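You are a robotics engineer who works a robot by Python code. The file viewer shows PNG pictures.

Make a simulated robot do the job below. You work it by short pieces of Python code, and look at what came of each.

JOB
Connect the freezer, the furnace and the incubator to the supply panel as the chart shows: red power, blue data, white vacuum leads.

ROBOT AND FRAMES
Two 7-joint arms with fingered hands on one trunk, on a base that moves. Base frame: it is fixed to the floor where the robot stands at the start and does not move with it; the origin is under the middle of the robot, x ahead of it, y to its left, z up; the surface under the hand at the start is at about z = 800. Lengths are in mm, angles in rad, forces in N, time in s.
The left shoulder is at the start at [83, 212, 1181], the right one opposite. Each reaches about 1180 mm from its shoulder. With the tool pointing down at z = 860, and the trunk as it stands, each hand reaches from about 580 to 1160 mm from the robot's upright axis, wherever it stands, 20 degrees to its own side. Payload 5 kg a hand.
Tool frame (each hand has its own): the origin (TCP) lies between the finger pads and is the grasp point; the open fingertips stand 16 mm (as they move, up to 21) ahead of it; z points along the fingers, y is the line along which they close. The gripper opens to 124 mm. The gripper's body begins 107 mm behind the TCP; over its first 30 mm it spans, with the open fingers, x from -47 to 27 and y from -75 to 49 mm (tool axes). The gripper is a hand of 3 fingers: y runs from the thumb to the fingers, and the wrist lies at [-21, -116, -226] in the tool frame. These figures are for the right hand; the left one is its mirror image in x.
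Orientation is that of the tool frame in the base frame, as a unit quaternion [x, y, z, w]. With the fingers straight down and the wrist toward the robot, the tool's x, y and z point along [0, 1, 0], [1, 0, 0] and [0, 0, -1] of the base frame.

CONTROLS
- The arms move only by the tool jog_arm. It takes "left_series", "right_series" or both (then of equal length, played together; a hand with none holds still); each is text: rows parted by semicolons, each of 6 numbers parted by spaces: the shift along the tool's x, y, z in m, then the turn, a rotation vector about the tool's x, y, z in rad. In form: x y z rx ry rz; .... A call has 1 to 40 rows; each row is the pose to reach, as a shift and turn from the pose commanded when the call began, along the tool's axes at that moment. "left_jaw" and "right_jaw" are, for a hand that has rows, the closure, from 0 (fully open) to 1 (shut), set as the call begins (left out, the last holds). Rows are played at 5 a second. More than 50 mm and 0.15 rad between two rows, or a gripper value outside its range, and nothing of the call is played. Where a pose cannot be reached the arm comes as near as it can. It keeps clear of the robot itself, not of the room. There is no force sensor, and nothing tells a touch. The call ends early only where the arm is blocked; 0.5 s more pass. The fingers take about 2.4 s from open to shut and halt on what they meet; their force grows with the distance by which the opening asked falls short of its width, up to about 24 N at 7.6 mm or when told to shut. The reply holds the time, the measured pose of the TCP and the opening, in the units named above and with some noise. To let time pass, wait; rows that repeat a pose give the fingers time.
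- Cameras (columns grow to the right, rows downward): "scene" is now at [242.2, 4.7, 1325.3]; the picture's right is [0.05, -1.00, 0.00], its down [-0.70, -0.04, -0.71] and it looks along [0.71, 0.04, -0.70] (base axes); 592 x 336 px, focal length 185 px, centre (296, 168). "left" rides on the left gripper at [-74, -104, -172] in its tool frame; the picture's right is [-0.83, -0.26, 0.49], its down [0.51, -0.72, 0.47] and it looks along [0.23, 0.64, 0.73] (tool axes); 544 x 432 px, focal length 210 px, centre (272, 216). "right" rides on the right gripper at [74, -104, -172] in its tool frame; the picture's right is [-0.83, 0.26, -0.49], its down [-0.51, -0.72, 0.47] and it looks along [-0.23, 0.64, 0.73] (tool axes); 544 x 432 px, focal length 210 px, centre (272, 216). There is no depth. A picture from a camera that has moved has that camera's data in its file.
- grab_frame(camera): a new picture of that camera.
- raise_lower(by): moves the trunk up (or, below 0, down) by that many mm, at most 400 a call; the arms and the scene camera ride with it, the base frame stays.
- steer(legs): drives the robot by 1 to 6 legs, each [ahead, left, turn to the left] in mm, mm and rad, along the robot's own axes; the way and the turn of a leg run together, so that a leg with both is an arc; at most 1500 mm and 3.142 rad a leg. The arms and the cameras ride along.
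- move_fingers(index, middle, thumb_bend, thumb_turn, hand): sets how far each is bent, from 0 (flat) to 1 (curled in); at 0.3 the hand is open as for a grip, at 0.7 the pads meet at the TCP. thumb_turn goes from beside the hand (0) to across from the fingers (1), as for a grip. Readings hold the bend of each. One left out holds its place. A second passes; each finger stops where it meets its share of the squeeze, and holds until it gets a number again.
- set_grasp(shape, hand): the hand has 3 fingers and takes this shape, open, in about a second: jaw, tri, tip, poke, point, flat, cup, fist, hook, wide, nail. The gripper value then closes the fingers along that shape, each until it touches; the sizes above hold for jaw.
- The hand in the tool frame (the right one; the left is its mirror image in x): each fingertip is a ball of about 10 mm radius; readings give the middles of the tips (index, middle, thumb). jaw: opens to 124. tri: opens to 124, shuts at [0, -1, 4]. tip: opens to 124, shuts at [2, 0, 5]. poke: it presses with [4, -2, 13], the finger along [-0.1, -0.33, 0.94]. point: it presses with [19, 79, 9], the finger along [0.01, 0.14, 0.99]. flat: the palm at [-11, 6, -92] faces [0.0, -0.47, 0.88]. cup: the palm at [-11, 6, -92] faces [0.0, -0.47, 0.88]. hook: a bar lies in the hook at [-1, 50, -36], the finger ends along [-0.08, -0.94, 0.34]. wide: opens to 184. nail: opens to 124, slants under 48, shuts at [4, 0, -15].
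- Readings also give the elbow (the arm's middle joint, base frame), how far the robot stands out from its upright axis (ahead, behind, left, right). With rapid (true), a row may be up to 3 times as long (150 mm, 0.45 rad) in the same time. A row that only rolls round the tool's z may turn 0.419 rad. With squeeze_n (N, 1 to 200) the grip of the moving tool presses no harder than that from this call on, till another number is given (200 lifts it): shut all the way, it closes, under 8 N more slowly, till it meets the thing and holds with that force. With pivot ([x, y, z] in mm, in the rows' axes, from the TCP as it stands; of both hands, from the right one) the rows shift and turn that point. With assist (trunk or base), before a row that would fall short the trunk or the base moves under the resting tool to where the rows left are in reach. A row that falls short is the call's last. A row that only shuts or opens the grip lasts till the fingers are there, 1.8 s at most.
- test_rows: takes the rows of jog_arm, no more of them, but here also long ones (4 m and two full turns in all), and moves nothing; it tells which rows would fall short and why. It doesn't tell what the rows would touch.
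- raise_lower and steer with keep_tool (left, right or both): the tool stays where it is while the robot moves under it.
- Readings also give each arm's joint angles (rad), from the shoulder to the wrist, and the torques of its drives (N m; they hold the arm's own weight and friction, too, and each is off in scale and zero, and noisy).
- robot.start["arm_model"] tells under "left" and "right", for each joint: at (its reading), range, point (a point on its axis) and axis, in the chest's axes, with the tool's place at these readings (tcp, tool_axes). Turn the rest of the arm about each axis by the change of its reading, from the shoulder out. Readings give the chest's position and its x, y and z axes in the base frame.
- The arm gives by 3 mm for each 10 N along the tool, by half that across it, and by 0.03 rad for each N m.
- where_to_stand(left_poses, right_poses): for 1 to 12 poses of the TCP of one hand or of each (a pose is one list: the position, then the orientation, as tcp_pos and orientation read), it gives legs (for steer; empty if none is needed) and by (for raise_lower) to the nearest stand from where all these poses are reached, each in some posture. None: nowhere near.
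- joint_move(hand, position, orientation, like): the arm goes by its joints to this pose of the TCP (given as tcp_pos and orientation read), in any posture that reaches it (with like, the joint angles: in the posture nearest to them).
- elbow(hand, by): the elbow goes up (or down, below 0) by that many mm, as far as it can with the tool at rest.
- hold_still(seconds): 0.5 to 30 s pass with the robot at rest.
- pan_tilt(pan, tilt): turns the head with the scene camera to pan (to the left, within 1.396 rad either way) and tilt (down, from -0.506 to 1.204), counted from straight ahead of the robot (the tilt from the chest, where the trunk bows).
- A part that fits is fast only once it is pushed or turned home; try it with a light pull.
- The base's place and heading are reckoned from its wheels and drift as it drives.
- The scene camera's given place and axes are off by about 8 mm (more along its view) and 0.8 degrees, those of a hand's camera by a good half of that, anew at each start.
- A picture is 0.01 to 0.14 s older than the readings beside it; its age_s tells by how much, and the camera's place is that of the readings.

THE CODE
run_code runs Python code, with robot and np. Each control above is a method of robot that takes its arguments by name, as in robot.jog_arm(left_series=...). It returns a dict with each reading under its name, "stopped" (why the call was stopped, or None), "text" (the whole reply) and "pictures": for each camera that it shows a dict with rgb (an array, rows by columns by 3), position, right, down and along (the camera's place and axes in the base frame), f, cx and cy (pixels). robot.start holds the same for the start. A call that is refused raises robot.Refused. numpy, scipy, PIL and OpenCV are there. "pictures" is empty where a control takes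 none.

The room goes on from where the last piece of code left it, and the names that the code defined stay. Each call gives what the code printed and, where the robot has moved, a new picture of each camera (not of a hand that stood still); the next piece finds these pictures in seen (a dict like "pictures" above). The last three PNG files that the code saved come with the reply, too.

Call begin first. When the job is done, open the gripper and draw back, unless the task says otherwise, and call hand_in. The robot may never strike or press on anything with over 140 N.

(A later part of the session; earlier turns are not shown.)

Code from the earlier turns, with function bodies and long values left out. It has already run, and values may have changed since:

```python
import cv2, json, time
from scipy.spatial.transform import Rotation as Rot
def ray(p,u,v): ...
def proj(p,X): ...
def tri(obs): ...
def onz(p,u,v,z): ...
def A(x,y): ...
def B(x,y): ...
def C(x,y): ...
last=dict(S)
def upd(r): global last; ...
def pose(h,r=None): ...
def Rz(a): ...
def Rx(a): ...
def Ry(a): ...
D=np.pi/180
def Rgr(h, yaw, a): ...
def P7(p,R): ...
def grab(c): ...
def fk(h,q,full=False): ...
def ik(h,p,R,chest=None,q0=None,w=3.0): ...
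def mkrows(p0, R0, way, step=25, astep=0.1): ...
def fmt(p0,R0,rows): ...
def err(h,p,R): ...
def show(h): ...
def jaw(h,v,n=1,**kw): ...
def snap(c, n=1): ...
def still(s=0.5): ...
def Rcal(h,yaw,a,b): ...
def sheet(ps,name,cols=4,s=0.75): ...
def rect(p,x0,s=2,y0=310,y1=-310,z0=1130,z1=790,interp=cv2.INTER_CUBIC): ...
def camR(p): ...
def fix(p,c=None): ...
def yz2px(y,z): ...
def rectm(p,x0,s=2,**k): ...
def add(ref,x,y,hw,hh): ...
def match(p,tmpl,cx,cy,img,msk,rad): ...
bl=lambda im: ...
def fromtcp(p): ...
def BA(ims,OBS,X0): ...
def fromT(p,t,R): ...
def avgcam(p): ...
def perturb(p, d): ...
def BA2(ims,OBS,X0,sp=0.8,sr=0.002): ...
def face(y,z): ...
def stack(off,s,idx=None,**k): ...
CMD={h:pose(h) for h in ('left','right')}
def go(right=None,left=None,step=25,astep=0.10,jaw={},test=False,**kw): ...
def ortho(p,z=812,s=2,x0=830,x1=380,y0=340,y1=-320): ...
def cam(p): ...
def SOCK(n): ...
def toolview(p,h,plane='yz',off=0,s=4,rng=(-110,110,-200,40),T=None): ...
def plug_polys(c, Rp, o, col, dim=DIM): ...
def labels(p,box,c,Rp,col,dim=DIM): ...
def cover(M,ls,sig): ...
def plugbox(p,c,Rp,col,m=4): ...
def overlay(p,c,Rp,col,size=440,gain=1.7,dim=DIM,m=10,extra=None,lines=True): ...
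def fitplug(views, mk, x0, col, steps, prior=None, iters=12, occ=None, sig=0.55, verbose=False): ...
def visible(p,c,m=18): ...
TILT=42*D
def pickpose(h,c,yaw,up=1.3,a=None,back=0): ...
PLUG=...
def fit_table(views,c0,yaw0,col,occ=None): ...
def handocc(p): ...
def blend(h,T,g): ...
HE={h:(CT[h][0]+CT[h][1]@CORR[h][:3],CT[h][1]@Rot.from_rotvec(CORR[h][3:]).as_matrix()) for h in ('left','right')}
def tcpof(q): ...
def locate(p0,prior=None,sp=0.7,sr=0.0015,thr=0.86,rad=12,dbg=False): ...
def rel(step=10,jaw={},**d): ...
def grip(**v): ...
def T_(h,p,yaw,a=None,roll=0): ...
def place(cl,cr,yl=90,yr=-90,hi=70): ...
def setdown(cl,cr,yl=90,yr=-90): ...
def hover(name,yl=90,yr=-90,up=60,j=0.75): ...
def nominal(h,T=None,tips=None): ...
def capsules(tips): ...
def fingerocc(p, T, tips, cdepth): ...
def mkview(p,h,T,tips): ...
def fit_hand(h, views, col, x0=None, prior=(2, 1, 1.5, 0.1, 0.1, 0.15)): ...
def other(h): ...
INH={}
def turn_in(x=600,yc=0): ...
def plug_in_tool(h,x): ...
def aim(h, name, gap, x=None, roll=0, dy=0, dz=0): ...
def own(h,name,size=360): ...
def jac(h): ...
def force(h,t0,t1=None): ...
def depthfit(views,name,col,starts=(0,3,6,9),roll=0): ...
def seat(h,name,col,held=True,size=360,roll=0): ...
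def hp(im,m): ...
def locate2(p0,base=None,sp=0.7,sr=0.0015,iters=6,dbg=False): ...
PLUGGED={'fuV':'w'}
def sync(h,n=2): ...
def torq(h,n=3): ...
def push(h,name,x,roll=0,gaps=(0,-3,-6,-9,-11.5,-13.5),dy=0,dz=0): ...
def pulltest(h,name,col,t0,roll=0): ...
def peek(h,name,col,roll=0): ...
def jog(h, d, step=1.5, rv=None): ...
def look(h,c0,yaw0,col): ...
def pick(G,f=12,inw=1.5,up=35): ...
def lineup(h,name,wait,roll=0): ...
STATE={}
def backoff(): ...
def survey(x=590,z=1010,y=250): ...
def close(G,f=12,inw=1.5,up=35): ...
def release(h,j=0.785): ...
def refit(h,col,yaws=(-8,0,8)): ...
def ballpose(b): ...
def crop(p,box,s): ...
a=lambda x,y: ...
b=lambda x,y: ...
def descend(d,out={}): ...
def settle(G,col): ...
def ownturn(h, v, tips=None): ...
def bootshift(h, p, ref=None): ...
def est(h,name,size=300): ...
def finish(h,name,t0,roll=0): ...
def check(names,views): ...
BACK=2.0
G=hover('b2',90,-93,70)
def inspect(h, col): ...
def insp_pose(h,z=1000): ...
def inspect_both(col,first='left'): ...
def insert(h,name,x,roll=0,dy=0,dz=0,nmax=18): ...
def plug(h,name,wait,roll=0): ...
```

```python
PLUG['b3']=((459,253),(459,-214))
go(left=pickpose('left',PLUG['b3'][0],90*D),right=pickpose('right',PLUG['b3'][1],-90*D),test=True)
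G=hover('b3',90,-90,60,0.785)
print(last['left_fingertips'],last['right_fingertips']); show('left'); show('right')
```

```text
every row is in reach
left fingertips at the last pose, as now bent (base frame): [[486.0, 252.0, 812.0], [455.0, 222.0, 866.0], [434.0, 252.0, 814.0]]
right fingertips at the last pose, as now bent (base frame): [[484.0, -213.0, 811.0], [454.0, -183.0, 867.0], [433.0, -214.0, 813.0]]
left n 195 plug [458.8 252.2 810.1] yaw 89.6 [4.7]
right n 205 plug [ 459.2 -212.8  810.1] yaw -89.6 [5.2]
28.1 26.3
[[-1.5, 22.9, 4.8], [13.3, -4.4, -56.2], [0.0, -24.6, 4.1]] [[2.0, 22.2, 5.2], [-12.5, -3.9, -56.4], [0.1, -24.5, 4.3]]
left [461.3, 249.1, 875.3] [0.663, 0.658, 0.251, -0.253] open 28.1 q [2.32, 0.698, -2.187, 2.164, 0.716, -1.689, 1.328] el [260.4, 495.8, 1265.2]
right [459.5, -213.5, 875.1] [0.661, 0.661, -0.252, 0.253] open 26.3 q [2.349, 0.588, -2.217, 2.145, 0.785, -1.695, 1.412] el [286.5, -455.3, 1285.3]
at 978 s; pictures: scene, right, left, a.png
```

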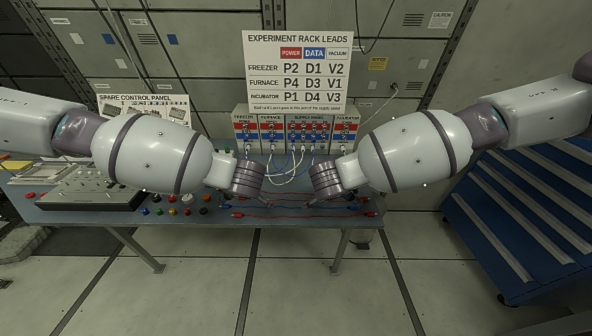

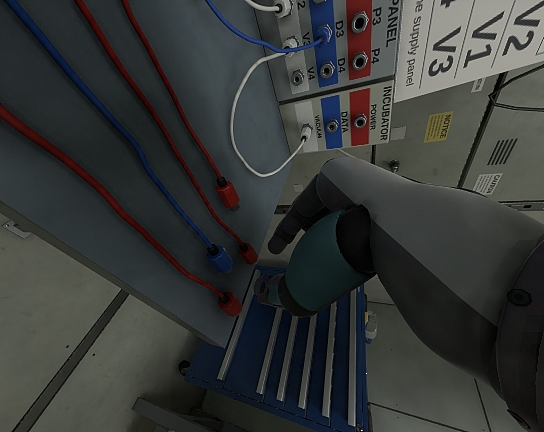

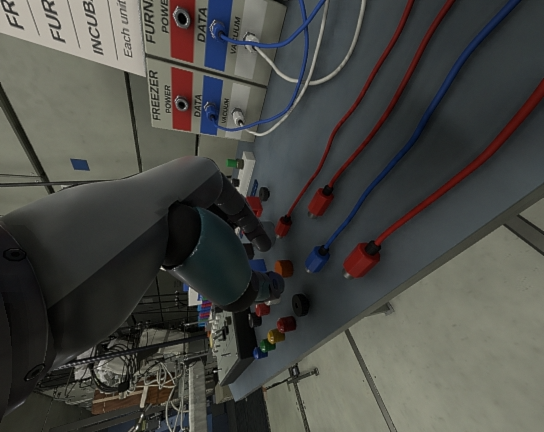

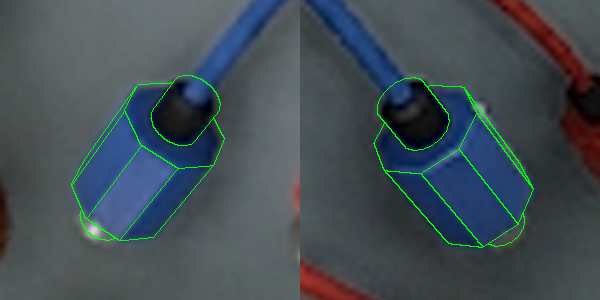

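```python
G['right']=(G['right'][0]+[2.5,0,0],G['right'][1])
descend(G); G['right']=(G['right'][0]+[-1,0,0],G['right'][1]); tl=settle(G,'b'); sheet(tl,'a.png',2,0.8)
close(G)
rel(left=[25,-12,80],right=[25,12,80],step=15)
turn_in(560,10)
inspect_both('b','right')
```

```text
left refit [-0.8 -1.4 -0. ] -0.5
right refit [-1.2 -0.1 -0. ] 0.1
left [[-2.3, 18.2, 6.0], [13.8, -3.0, -70.0], [-0.9, -17.2, 3.2]]
right [[2.6, 17.9, 6.1], [-12.3, -3.2, -70.2], [-0.6, -16.9, 3.9]]
left n 24 268 136 dT [ 0.  -0.5 -0. ] boot [-2.  18.6  6.6] [ -0.7 -16.    3.1]
left in hand [ 1.8 -2.  -2. ] [ 5.9 -4.   1.6] pin [23.8 -1.5 -0.5] sd [0.13 0.14 0.17] [0.9 0.4 0.3] [21.1 23.8]
left in hand [ 1.9 -2.  -1.8] [ 6.8 -4.3  1.8] pin [23.9 -1.4 -0.2] sd [0.1  0.07 0.08] [0.7 0.3 0.3] [21.  23.8  7.3]
right n 33 252 145 dT [ 0.1  0.2 -0. ] boot [ 3.1 18.8  5.7] [  1.1 -16.8   3.6]
right in hand [ 0.4  0.7 -2.5] [-6.  -3.4 -1.1] pin [22.3  0.4 -1.1] sd [0.18 0.16 0.2 ] [1.2 0.4 0.3] [15.8 17.6]
right in hand [ 0.5  0.9 -2.2] [-7.8 -3.3 -1.2] pin [22.5  0.5 -0.9] sd [0.12 0.09 0.08] [0.9 0.4 0.3] [15.8 17.6 16.6]
at 1016 s; pictures: scene, right, left, a.png, b.png
```

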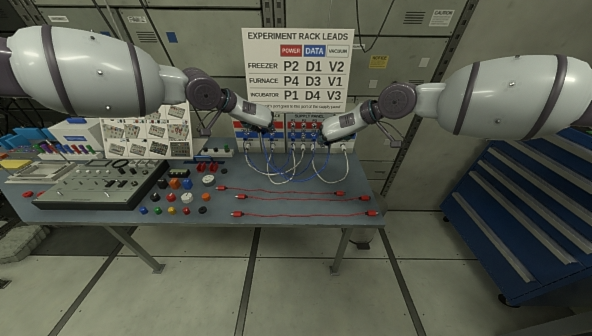

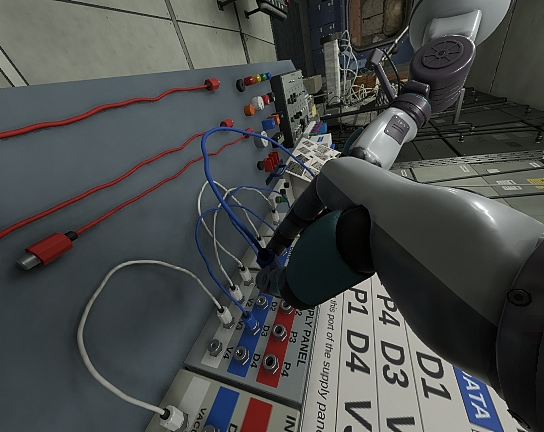

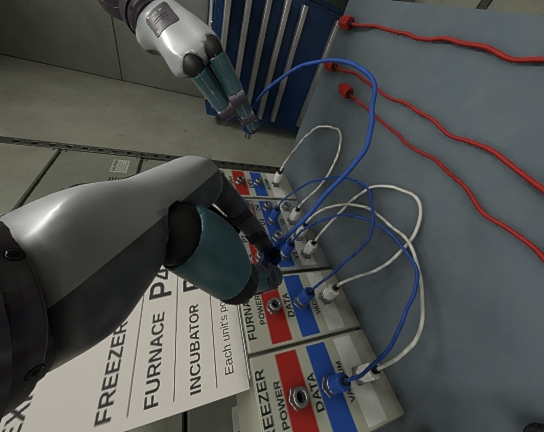

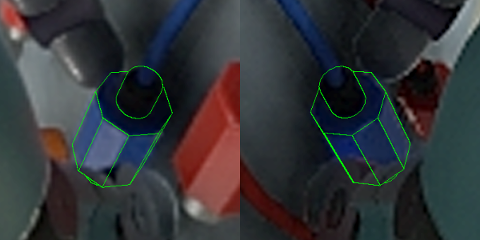

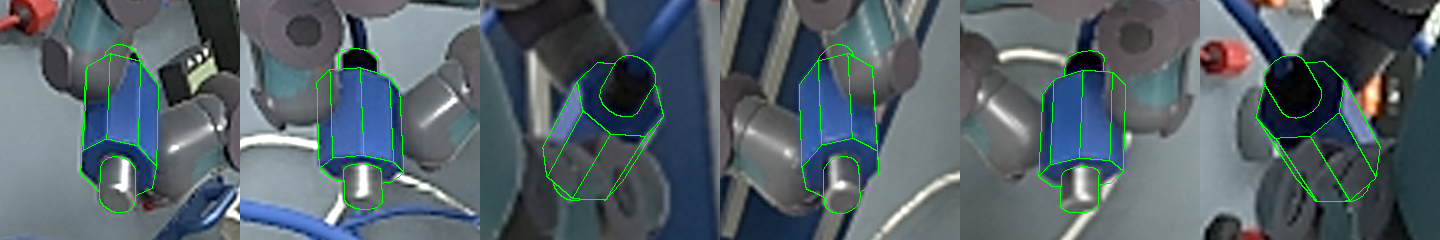

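```python
go(right=T_('right',[610,-230,1000],0),left=T_('left',[620,-50,1010],0),step=20)
plug('right','inD',T_('left',[715,-70,955],0))
```

```text
right n 108 boot shift [-0.39 -0.1 ] 0.85 tips [-0.8  0.1  0.6] tip-mouth [-7.9  0.5  0.7]
right n 98 boot shift [-0.59 -0.06] 0.85 tips [-0.8  0.1  0.6] tip-mouth [-2.2 -0.7  0. ]
adv -0.7 f [-0.3 -0.5  0.5] boot [-0.  0.] 0.98
adv 1.3 f [ 0.1 -1.   1.2] boot [0.4 0.1] 0.94
adv 2.5 f [ 1.2 -0.2  0.3] boot [ 1. -0.] 0.94
adv 4.1 f [2.2 0.2 0.1] boot [ 1.3 -1. ] 0.93
adv 4.5 f [ 3.6 -0.2  0.7] boot [ 2.1 -1.1] 0.94
adv 6.4 f [ 5.4 -0.8  0.7] boot [ 2.3 -1.4] 0.95
adv 6.9 f [ 5.7 -1.2  0.9] boot [ 2.5 -1.4] 0.95
adv 8.4 f [10.  -1.  -0.7] boot [ 2.7 -1.6] 0.95
adv 8.8 f [11.4 -0.8 -0.4] boot [ 3.1 -1.7] 0.94
adv 12.0 f [ 8.4 -1.4  0.4] boot [ 3.5 -1.8] 0.94
adv 12.9 f [11.7 -2.5  0.7] boot [ 2.2 -0.6] 0.94
adv 13.1 f [15.  -3.6  0.3] boot [ 2.4 -0.7] 0.93
adv 13.7 f [18.7 -3.5  0.6] boot [ 3.3 -1.4] 0.89
pull [0.4, -2.4, -5.7]
lag [-3.7  0.1  0. ]
inD gap -0.7 +- 0.56 tilt [ 1.1 -0.9] roll -7 off [0.  0.1] [6.7]
open tips [ 1.  24.2  5.8] [ -0.5 -24.    3.8]
== inD OK
at 1057 s; pictures: scene, right, left, inD.png
```

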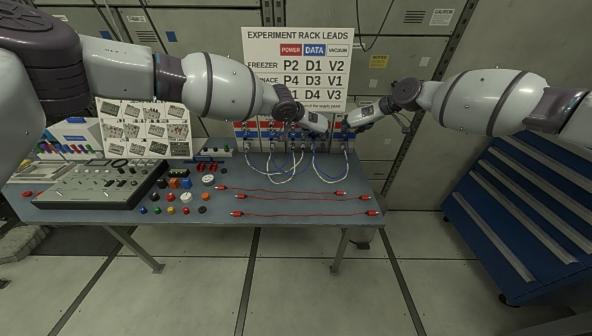

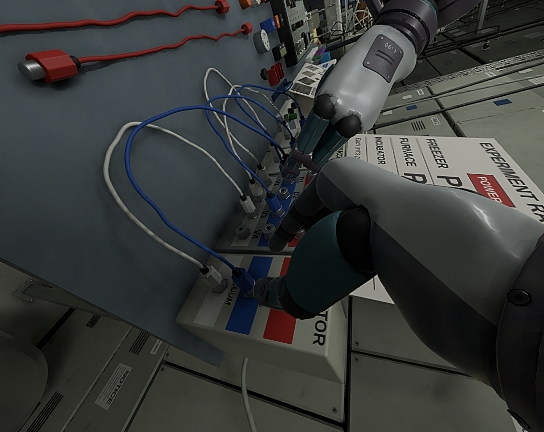

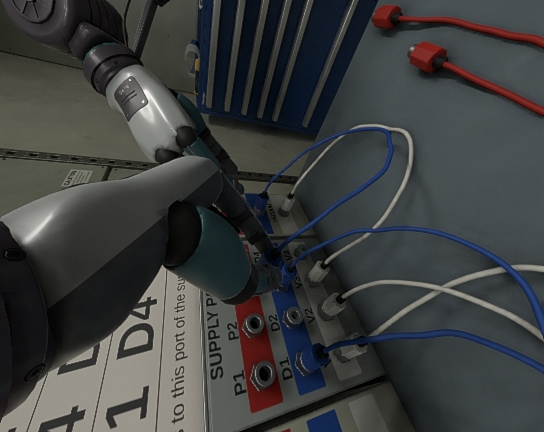

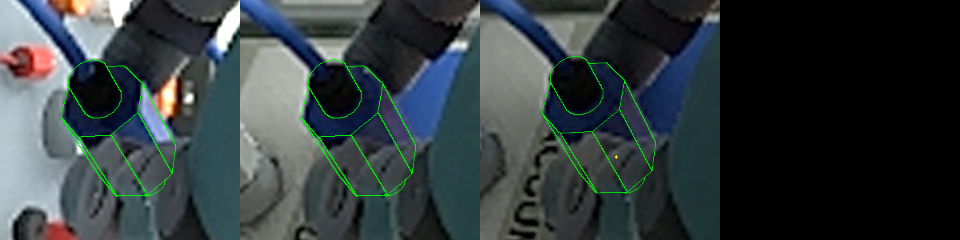

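```python
go(right=T_('right',[715,-300,985],0),step=15)
if plug('left','D4',T_('right',[730,-300,975],0)):
    backoff(); SV=survey(540,1020,250); check(['inD','D4','D3'],SV)
```

```text
left n 241 boot shift [ 0.96 -0.73] 0.79 tips [-0.2 -0.5 -1.2] tip-mouth [-7.5 -0.3  0.2]
left n 236 boot shift [ 0.73 -0.95] 0.77 tips [-0.2 -0.5 -1.2] tip-mouth [-3.4 -1.3 -0.2]
adv -0.3 f [-0.1  0.   0. ] boot [ 0. -0.] 0.98
adv 1.5 f [0.7 0.3 0.8] boot [-0.4  0.3] 0.96
adv 2.5 f [2.5 0.5 0.4] boot [-1.2  0.1] 0.94
adv 3.2 f [ 3.4 -0.2  0.5] boot [-1.7 -0.1] 0.93
adv 5.0 f [ 4.9 -0.9  0.4] boot [-2.3  0.1] 0.93
adv 5.5 f [ 6.  -0.3  0.1] boot [-2.1  0.2] 0.94
adv 6.8 f [ 9.3 -0.   0.5] boot [-1.8  0.2] 0.91
adv 7.4 f [12.1 -0.2 -0.1] boot [-1.8  0.2] 0.93
adv 10.2 f [ 9.   1.7 -0.3] boot [-1.7  0. ] 0.93
adv 11.0 f [ 9.2  0.2 -1.2] boot [-1.6  0.2] 0.93
adv 11.8 f [12.1  0.8 -0.4] boot [-1.6  0.2] 0.93
adv 12.3 f [16.3  1.  -0. ] boot [-2.3 -0.1] 0.92
adv 13.6 f [16.5  0.1 -1.4] boot [-3.3 -1.9] 0.93
pull [2.1, -2.6, -4.3]
lag [-3.3 -0.1  0.8]
D4 gap -0.8 +- 0.42 tilt [0.9 0.2] roll 5 off [-0.   0.1] [ 7.  18.2]
open tips [-1.8 22.7  5.3] [  0.3 -24.    4.5]
== D4 OK
inD gap 1.5 +- 0.85 tilt [ 0.1 -0.2] roll -5 off [ 0. -0.] [24.9]
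D4 gap 0.8 +- 0.25 tilt [-1. -1.] roll 6 off [-0.  0.] [15.1 18.2]
D3 gap 0.6 +- 0.29 tilt [-0.9  0.3] roll -4 off [-0.   0.1] [13.5 20.3]
at 1101 s; pictures: scene, right, left, D4.png, map.png
```

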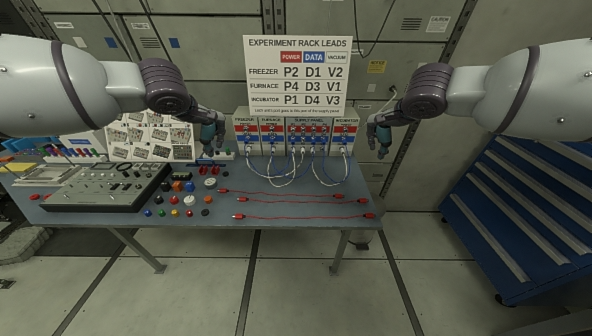

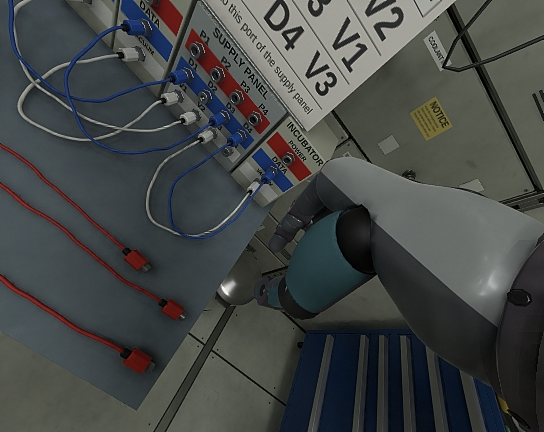

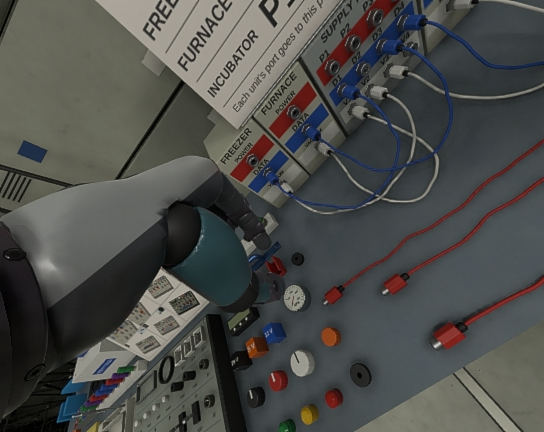

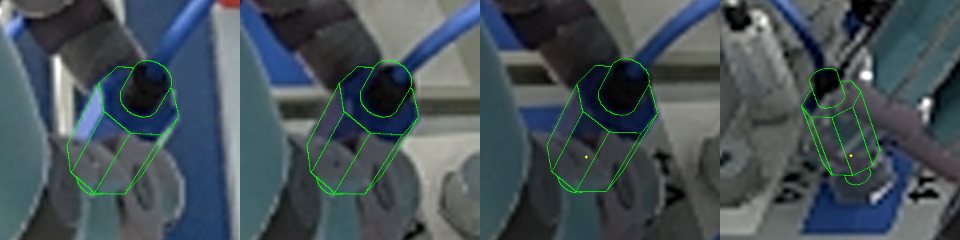

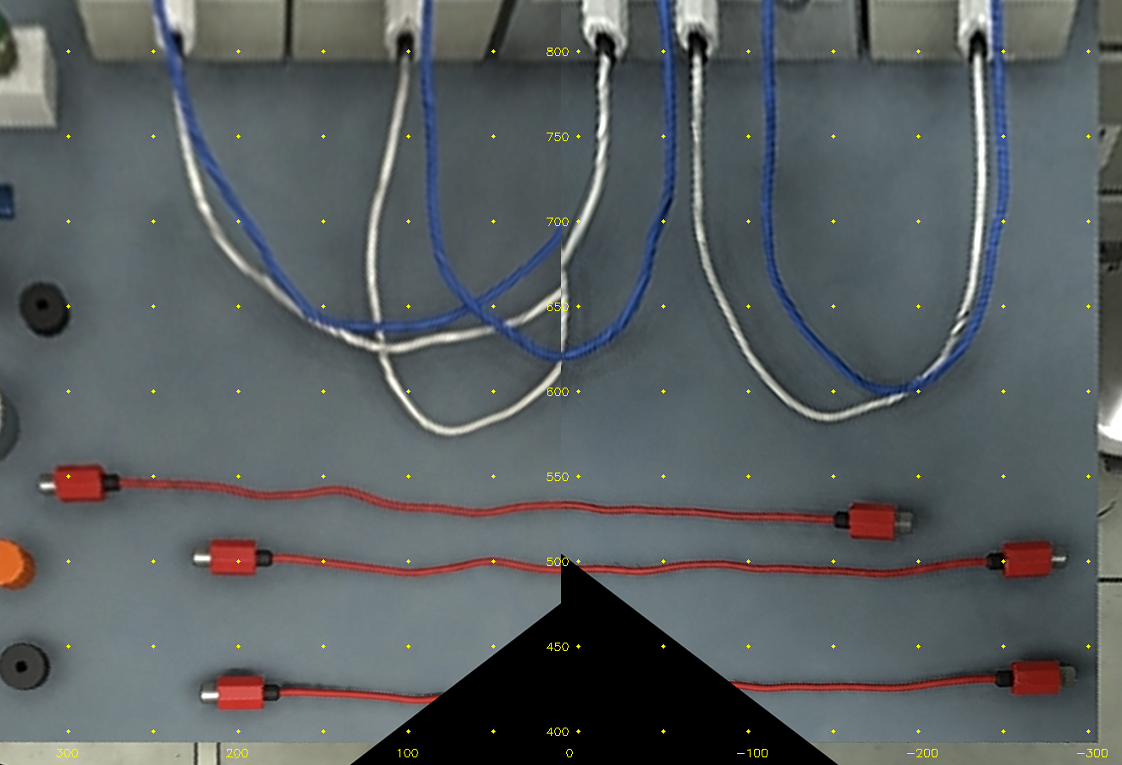

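```python
PLUG['r1']=((502,202),(501,-263))
G=hover('r1',90,-90,60,0.76)
descend(G); tl=settle(G,'r'); sheet(tl,'a.png',2,0.8)
close(G)
rel(left=[5,-12,80],right=[5,12,80],step=15)
turn_in(560,-15)
inspect_both('r','right')
```

```text
left n 242 plug [501.5 201.9 810.1] yaw 87.7 [4.4]
right n 223 plug [ 500.5 -262.3  810.1] yaw -86.5 [5.4]
29.5 26.7
left refit [-1.2 -1.1  0. ] 0.1
right refit [-0.4  0.2  0. ] 0.3
left [[-2.0, 16.9, 6.2], [12.2, -2.6, -69.9], [0.3, -18.3, 4.5]]
right [[2.2, 18.1, 6.3], [-13.3, -3.2, -70.9], [-0.6, -17.9, 3.9]]
left n 23 242 136 dT [-0.4  0.1 -0.2] boot [-2.  16.9  6.2] [ -1.1 -17.6   2.1]
left in hand [ 2.  -0.1 -3. ] [ 3.7 -3.4  1.2] pin [24.   0.3 -1.7] sd [0.14 0.13 0.17] [0.9 0.4 0.3] [23.  22.1]
left in hand [ 2.3 -0.4 -2.5] [ 4.2 -3.1  1.3] pin [24.2  0.  -1.3] sd [0.11 0.08 0.08] [0.8 0.3 0.3] [22.9 22.3  5.1]
right n 29 252 141 dT [ 0.  0. -0.] boot [ 2.  18.7  4.4] [  1.4 -17.1   3.1]
right in hand [ 0.2  0.9 -2.7] [-3.9 -4.8 -0.9] pin [22.1  0.6 -0.8] sd [0.18 0.17 0.2 ] [1.1 0.5 0.4] [15.7 18.9]
right in hand [ 0.6  1.3 -2. ] [-5.2 -4.2 -1.1] pin [22.5  0.9 -0.4] sd [0.13 0.09 0.08] [0.9 0.4 0.4] [15.5 18.8 14.7]
at 1143 s; pictures: scene, right, left, a.png, b.png
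```

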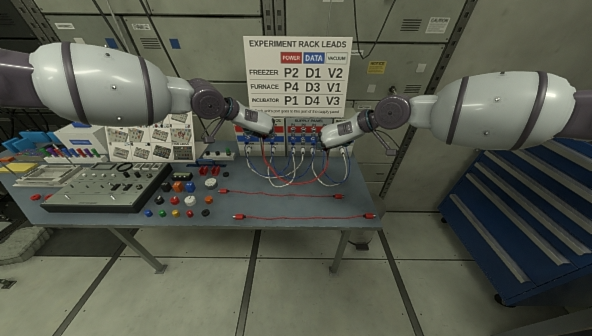

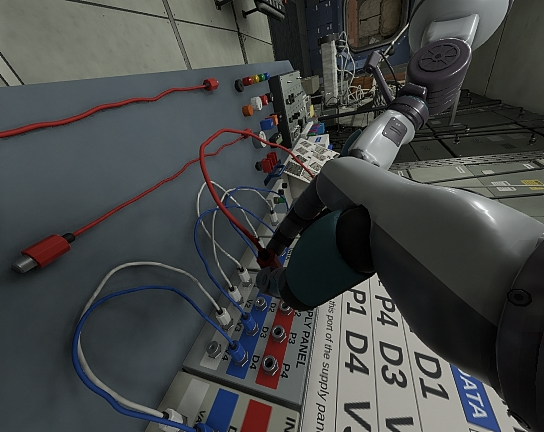

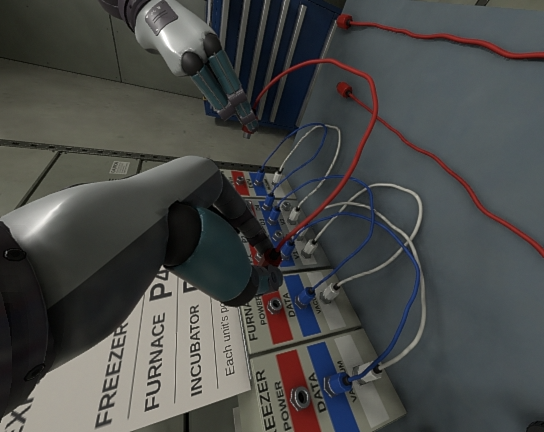

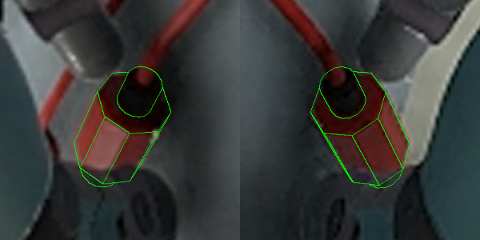

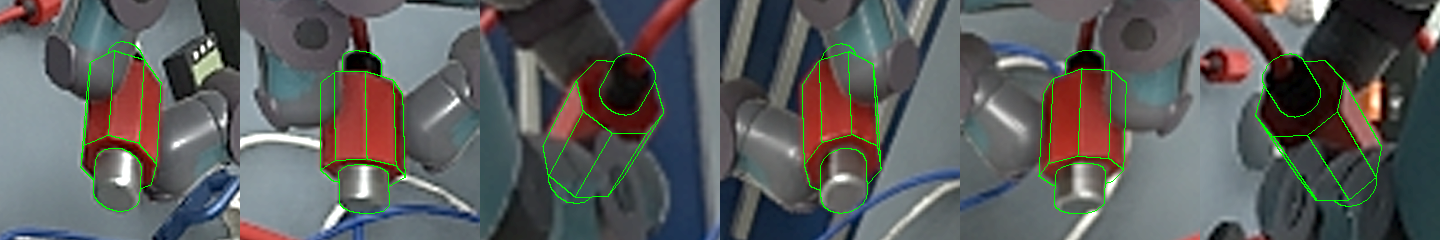

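```python
go(right=T_('right',[610,-35,1020],0),left=T_('left',[620,200,1025],0),step=20)
plug('right','P2',T_('left',[715,200,985],0))
```

```text
right n 235 boot shift [-0.53 -1.13] 0.83 tips [-0.4  0.2  1. ] tip-mouth [-8.2  0.3  0.7]
right n 229 boot shift [-0.52 -1.32] 0.75 tips [-0.4  0.2  1. ] tip-mouth [-2.6 -0.  -1.1]
adv -0.6 f [-0.6 -0.3  0.5] boot [-0.  0.] 0.97
adv 1.1 f [-0.5 -0.2  0.3] boot [-0.  0.] 0.95
adv 2.4 f [ 1.  -1.4  0.9] boot [-0.2  0.4] 0.90
adv 3.7 f [ 2.  -1.   0.7] boot [-1.4  0.7] 0.86
adv 5.4 f [ 4.4 -0.1  0.4] boot [-1.   0.6] 0.91
adv 6.2 f [5.5 0.3 0.4] boot [-0.4  0.3] 0.90
adv 7.1 f [ 8.7 -1.1  0.1] boot [-0.6  0.1] 0.90
adv 8.2 f [10.9 -0.  -0.4] boot [ 0.  -0.4] 0.90
adv 8.5 f [11.6 -0.6 -0.1] boot [-0.   0.2] 0.91
adv 11.4 f [ 8.5 -1.2 -0.8] boot [-0.4  0.3] 0.91
adv 12.4 f [11.4 -1.6 -0.3] boot [0.2 0.3] 0.91
adv 12.7 f [13.3 -2.4  0.9] boot [ 0.8 -0. ] 0.88
adv 13.8 f [16.  -3.2  1.7] boot [ 1.3 -1. ] 0.78
adv 15.0 f [18.7 -2.5 -0. ] boot [ 2.3 -2. ] 0.76
pull [1.5, -2.6, -5.1]
lag [-3.5  0.3  0.1]
P2 gap -0.9 +- 0.54 tilt [-0.1 -0.5] roll -4 off [0. 0.] [7.]
open tips [ 0.1 22.7  5.2] [  1.3 -23.8   3.4]
== P2 OK
at 1183 s; pictures: scene, right, left, P2.png
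```

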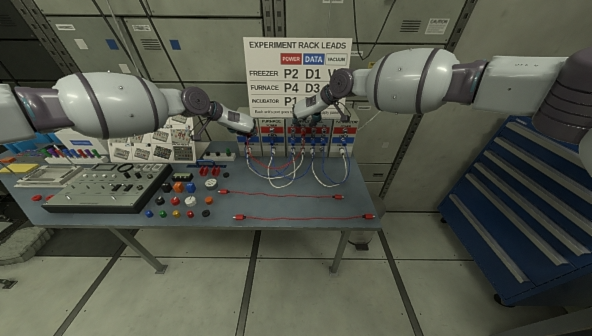

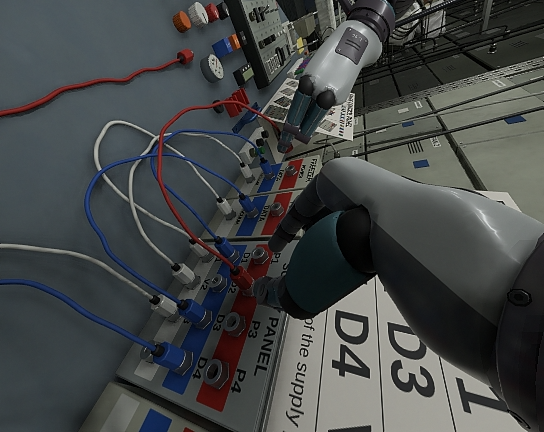

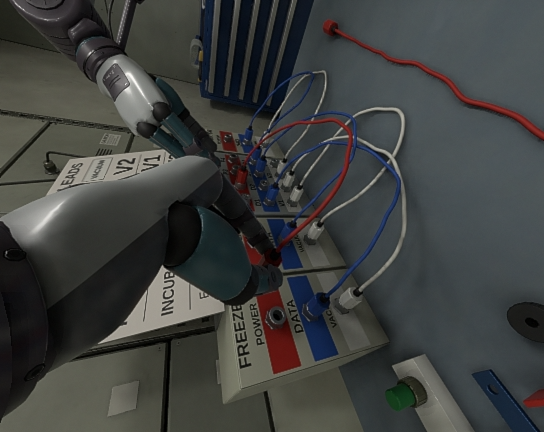

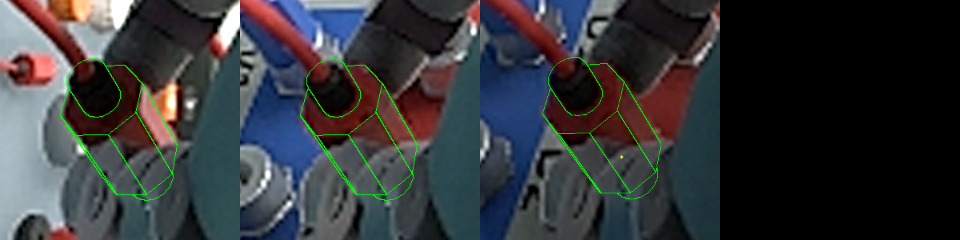

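```python
def est(h,name,size=300):
    p=sync(h,3); T=tcpof(p); tips=np.array(last[h+'_fingertips']); I=INH[h]; v=mkview(p,h,T,tips)
    d,mx=bootshift(h,p); x=I['x'].copy()
    if mx>0.8:
        dd=np.sign(d)*np.maximum(np.abs(d)-1.0,0)*0.7; a=np.array([0,dd[1],-dd[0]])/18.; piv=np.array([-BACK,0,1.]); Q=Rot.from_rotvec(a)
        x=np.r_[piv+Q.apply(x[:3]-piv),(Q*Rot.from_rotvec(x[3:])).as_rotvec()]
    c,Rp,_=I['mk'](x,v); s=SOCK(name)
    print(h,'n',p['n'],'boot shift',d.round(2),round(mx,2),'tips',((tips-I['tips'])[[0,2]].mean(0)).round(1),'tip-mouth',(c+Rp[:,0]*22.9-s).round(1))
    tl=[overlay(w,*I['mk'](I['x'],w)[:2],I['col'],size,m=10,gain=2.2) for w in (I['view'],v)]
    return x,tl
def backoff():
    L,R_=CMD['left'][0],CMD['right'][0]
    go(left=[T_('left',[660,L[1],max(L[2]+25,1020)],0),T_('left',[610,200,1030],45,25)],right=[T_('right',[660,R_[1],max(R_[2]+25,1020)],0),T_('right',[610,-230,1030],-45,25)],step=25,astep=0.1)
if plug('left','frP',T_('right',[725,70,1020],0)):
    backoff(); SV=survey(540,1020,250); check(['frP','P2'],SV)
```

```text
left n 67 boot shift [ 0.4  -0.27] 0.78 tips [0.2 0.2 0.4] tip-mouth [-7.9 -0.6  0.5]
left n 63 boot shift [ 0.6  -0.22] 0.78 tips [0.2 0.2 0.4] tip-mouth [-2.8  0.4 -0.1]
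adv -0.5 f [ 0.  -0.3 -0.1] boot [0.2 0. ] 0.98
adv 1.6 f [ 0.7  0.3 -0.4] boot [-0.2  0.1] 0.92
adv 2.7 f [ 2.4  0.1 -0.5] boot [-0.8  0.2] 0.89
adv 3.8 f [ 3.6  0.2 -1.6] boot [-1.   0.3] 0.88
adv 5.6 f [ 5.   0.3 -0.3] boot [-1.2  0.4] 0.87
adv 6.2 f [ 6.2  0.4 -0.1] boot [-1.4  0.4] 0.88
adv 7.4 f [ 7.2 -1.  -1.6] boot [-1.7 -1.3] 0.89
adv 8.5 f [10.8 -0.6 -1.9] boot [-1.9 -1.5] 0.87
adv 9.5 f [ 9.8  2.2 -0.8] boot [-1.9 -0.6] 0.90
adv 11.8 f [ 9.8  1.9 -2.2] boot [-1.9 -0.6] 0.91
adv 12.6 f [10.4  2.6 -0.7] boot [-2.1 -0.7] 0.89
adv 13.2 f [16.2  1.3 -1.7] boot [-2.5 -0.8] 0.88
adv 14.3 f [17.7  1.6 -2. ] boot [-2.9 -2. ] 0.89
pull [3.0, -0.1, -3.0]
lag [-3.3  0.1  0.4]
frP gap -1.1 +- 0.55 tilt [-0.1  0.4] roll 3 off [-0.  0.] [ 5.8 11.9]
open tips [-1.6 24.   6.3] [  0.  -24.2   2.7]
== frP OK
frP gap 0.5 +- 0.44 tilt [-1.1  0.1] roll -7 off [ 0. -0.] [17.]
P2 gap 0.4 +- 0.26 tilt [-0.4 -0.2] roll -5 off [-0.   0.1] [14.2 19.8]
at 1226 s; pictures: scene, right, left, frP.png, map.png
```

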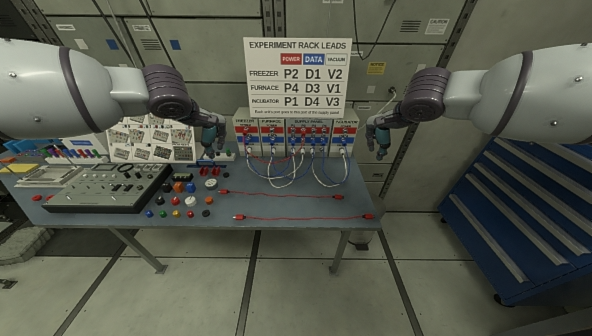

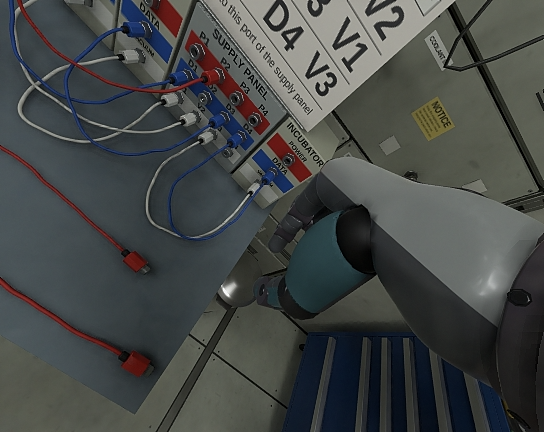

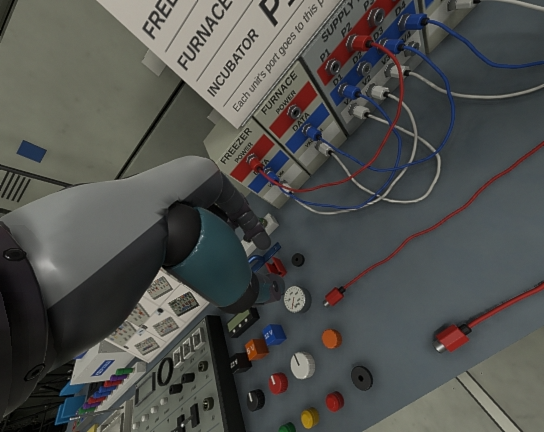

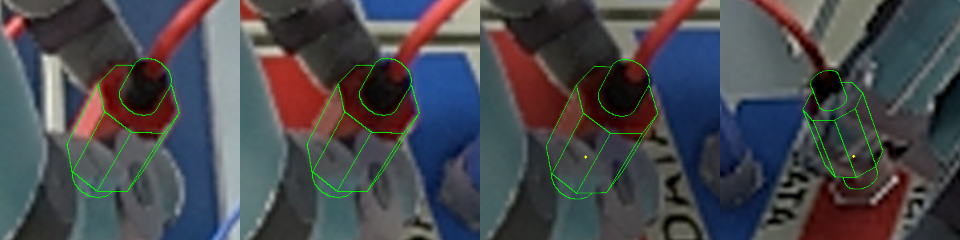

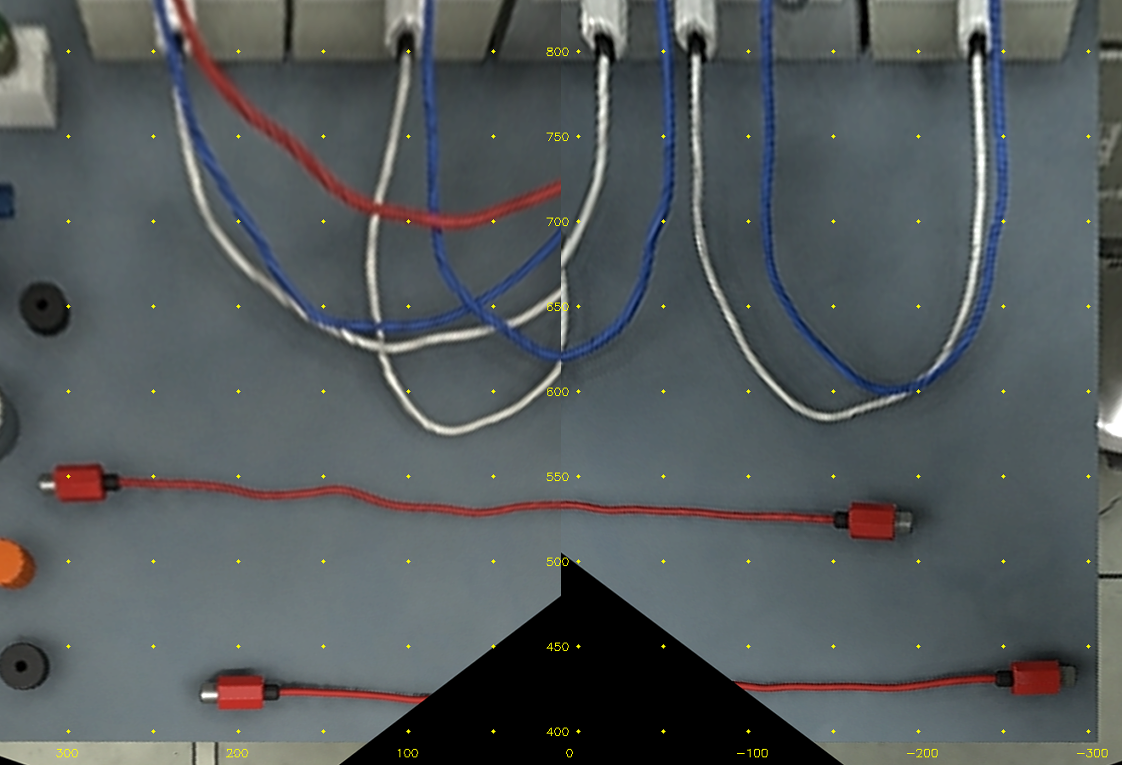

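```python
PLUG['r2']=((546,294),(523,-173))
G=hover('r2',91,-90,60,0.755)
descend(G); tl=settle(G,'r'); sheet(tl,'a.png',2,0.8)
close(G)
rel(left=[-15,-12,80],right=[0,12,80],step=15)
turn_in(545,40)
inspect_both('r','left')
```

```text
left n 231 plug [544.7 290.4 810.1] yaw 91.1 [6.3]
right n 260 plug [ 523.  -172.4  810.1] yaw -92.2 [5.1]
29.3 27.5
left refit [-1.2 -1.1  0. ] 0.0
right refit [-0.4  0.4  0. ] -0.1
left [[-1.8, 17.5, 4.7], [13.0, -3.3, -70.3], [-0.9, -18.6, 4.0]]
right [[2.1, 17.5, 5.6], [-11.5, -2.1, -69.5], [1.1, -18.4, 3.6]]
right n 29 244 144 dT [-0.  -0.1  0. ] boot [ 2.1 17.5  5.6] [  0.3 -18.1   4.3]
right in hand [ 1.  -0.5 -2.8] [-3.7 -4.2 -0.8] pin [22.9 -0.8 -1.2] sd [0.18 0.18 0.2 ] [1.1 0.5 0.4] [15.4 16.5]
right in hand [ 1.3 -0.1 -2.4] [-3.8 -3.7 -0.9] pin [23.2 -0.4 -0.9] sd [0.12 0.09 0.08] [0.8 0.4 0.3] [15.3 16.5 12.3]
left n 4 244 129 dT [ 0.1  0.1 -0. ] boot [-1.6 18.1  6. ] [ -1.3 -16.8   3. ]
left in hand [ 2.4  0.3 -2.5] [ 4.7 -6.1  0.4] pin [24.3  0.4 -0.2] sd [0.13 0.11 0.13] [0.8 0.3 0.3] [22.2 20.5]
left in hand [ 2.5 -0.2 -2.1] [ 4.7 -5.3  1.2] pin [24.4  0.2 -0.1] sd [0.11 0.08 0.08] [0.8 0.3 0.3] [22.3 20.8  7.6]
at 1272 s; pictures: scene, right, left, a.png, b.png
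```

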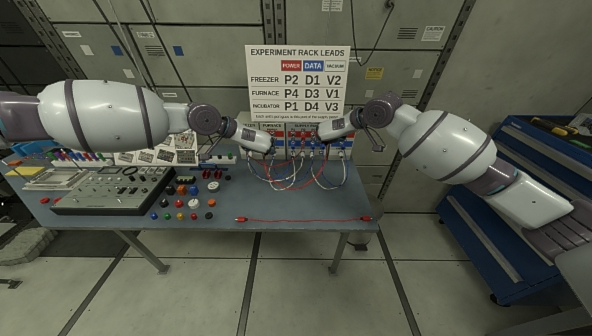

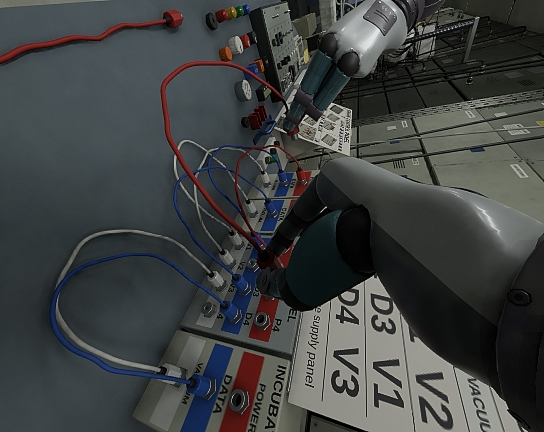

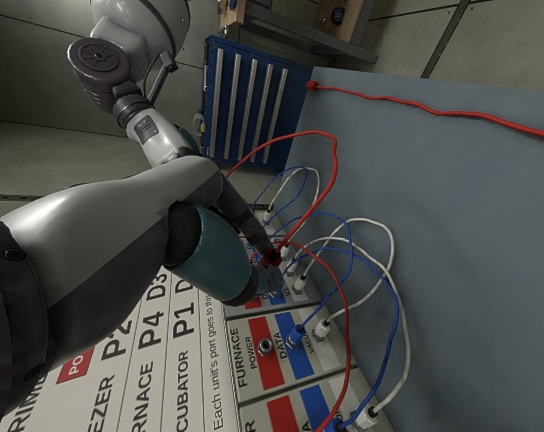

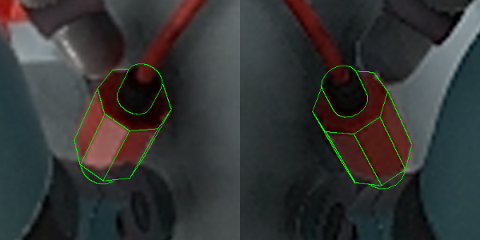

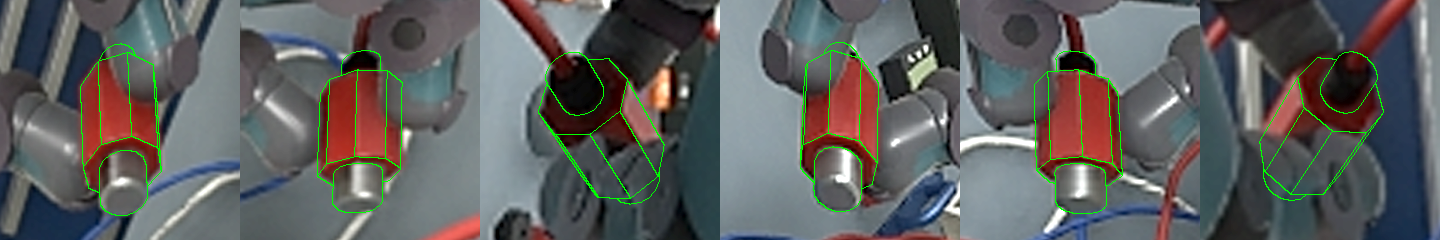

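```python
go(right=T_('right',[620,-210,1025],0),left=T_('left',[615,15,1025],0),step=20)
show('left');show('right'); print(last['chest position'],last['stands out'])
plug('left','P1',T_('right',[715,-195,985],0))
```

```text
left [615.2, 17.0, 1024.3] [0.933, 0.002, 0.36, 0.001] open 15.0 q [2.281, 0.693, -1.984, 1.84, 1.164, -0.403, -0.342] el [253.5, 489.9, 1330.9]
right [618.6, -208.9, 1026.4] [-0.002, 0.933, -0.001, 0.359] open 11.4 q [1.466, 0.941, -0.892, 1.81, 1.421, -0.909, -1.136] el [137.9, -581.3, 1101.5]
[-146.6, 0.6, 1255.4] [839.0, 260.0, 582.0, 677.0]
left n 251 boot shift [ 0.95 -0.71] 0.81 tips [ 0.  -1.2  0.6] tip-mouth [-8.2  0.4  0.9]
left n 247 boot shift [ 0.95 -0.71] 0.81 tips [ 0.  -1.2  0.6] tip-mouth [-2.3 -0.9 -0.6]
adv -0.6 f [-0.1 -0.6 -0.2] boot [1.1 0.6] 0.85
adv 1.3 f [ 1.1 -0.5 -0. ] boot [0.3 0.6] 0.86
adv 2.2 f [ 2.1 -0.4  0.4] boot [-0.4  0.1] 0.90
adv 3.6 f [ 4.  -0.9 -0.8] boot [-0.2  0.1] 0.87
adv 5.1 f [ 5.4 -0.8 -0.9] boot [-0.6 -0.1] 0.92
adv 5.7 f [6.1 0.4 0.6] boot [-0.4  0.1] 0.90
adv 6.6 f [ 8.2 -1.6  0.4] boot [-0.6 -0.1] 0.89
adv 7.7 f [12.  -1.3 -2.3] boot [-1.  -0.2] 0.91
adv 8.4 f [13.3  0.1 -1.9] boot [-1.2 -0.5] 0.91
adv 11.3 f [ 8.7  1.2 -1.1] boot [-0.8 -0.2] 0.92
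adv 12.4 f [12.5  0.2  0.8] boot [-1.  -0.4] 0.89
adv 12.6 f [16.  -0.5  0.4] boot [-1.3 -0.8] 0.87
adv 14.0 f [18.4 -2.6 -1.2] boot [-2.2 -2.4] 0.85
pull [1.2, -1.9, -3.2]
lag [-3.2  0.1 -0.1]
P1 gap -0.9 +- 0.64 tilt [0.4 0.9] roll 3 off [-0.  0.] [5.2]
open tips [-2.  22.6  5. ] [  0.4 -24.2   3.9]
== P1 OK
at 1312 s; pictures: scene, right, left, P1.png
```

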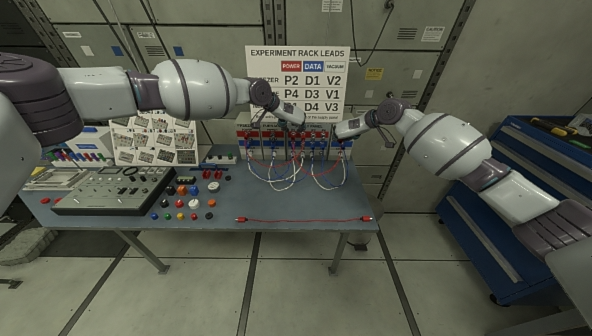

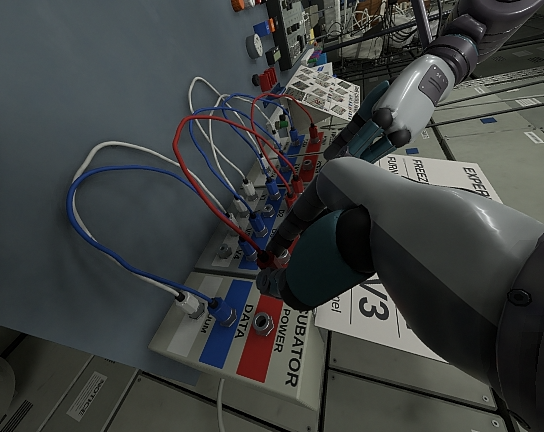

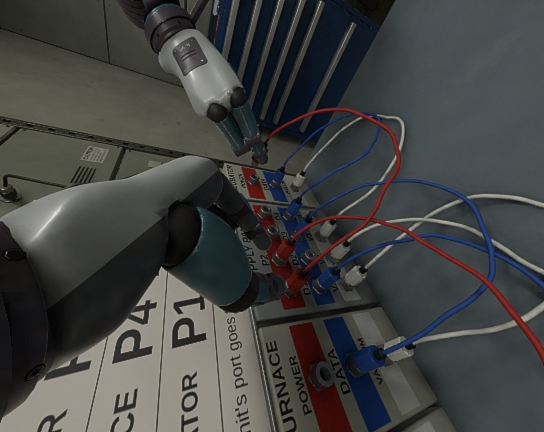

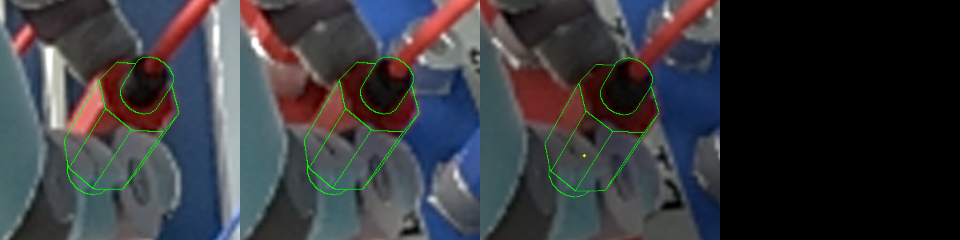

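```python
if plug('right','inP',T_('left',[715,-45,1025],0)):
    backoff(); SV=survey(540,1020,250); check(['inP','P1','P2'],SV); show('left');show('right')
```

```text
right n 87 boot shift [ 0.04 -1.27] 0.84 tips [ 0.4 -0.4 -0.1] tip-mouth [-8.2  0.4  0.1]
right n 84 boot shift [-0.36 -0.99] 0.8 tips [ 0.  -0.1  0. ] tip-mouth [-2.3 -0.2  0.5]
adv -0.6 f [ 0.1  0.  -0.2] boot [-0.  0.] 0.97
adv 1.4 f [ 1.7 -0.  -0.1] boot [0.2 0.3] 0.92
adv 2.4 f [ 1.5 -0.2  0. ] boot [ 0.4 -0.1] 0.92
adv 3.8 f [ 3.6 -0.3 -0. ] boot [ 1.2 -0.1] 0.93
adv 5.2 f [ 5.6  0.8 -1.3] boot [ 1.2 -0.5] 0.94
adv 6.4 f [ 7.1  0.3 -0.7] boot [ 1.8 -0.5] 0.93
adv 7.2 f [ 9.7  0.5 -1.4] boot [ 2.2 -0.6] 0.92
adv 7.8 f [11.4  0.1 -1.3] boot [ 2.4 -0.6] 0.91
adv 11.0 f [ 9.7  0.3 -1. ] boot [ 2.2 -0.4] 0.88
adv 12.3 f [10.9  0.4 -1.5] boot [ 2.4 -0.4] 0.88
adv 12.5 f [13.3  0.9 -0.4] boot [ 2.6 -0.7] 0.89
adv 12.7 f [16.2  1.6 -1.5] boot [ 2.6 -0.7] 0.89
adv 14.1 f [18.2  0.3 -3.1] boot [ 3.6 -2.6] 0.87
pull [2.7, -0.6, -2.9]
lag [-3.3 -0.1  0.6]
inP gap -0.6 +- 0.53 tilt [ 1.2 -0.3] roll -6 off [0.  0.1] [ 7.9 13.9]
open tips [ 1.9 22.4  5.2] [  0.7 -25.4   3.9]
== inP OK
inP gap 0.1 +- 0.42 tilt [-0.3 -0.2] roll -6 off [ 0. -0.] [19.3]
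P1 gap 0.4 +- 0.26 tilt [-0.6 -0.3] roll 2 off [0.1 0. ] [14.6 17.2]
P2 gap 0.8 +- 0.25 tilt [-0.7  0. ] roll -5 off [0.  0.1] [14.  18.7]
left [543.3, 270.9, 1022.0] [0.764, 0.639, 0.072, -0.056] open 29.9 q [2.347, 1.025, -1.965, 2.005, 1.033, -1.08, 0.92] el [137.0, 601.3, 1320.1]
right [540.0, -270.8, 1021.0] [0.64, 0.763, -0.058, 0.071] open 29.4 q [1.454, 0.93, -0.843, 2.005, 0.817, -1.517, 0.593] el [140.7, -581.3, 1100.1]
at 1356 s; pictures: scene, right, left, inP.png, map.png
```

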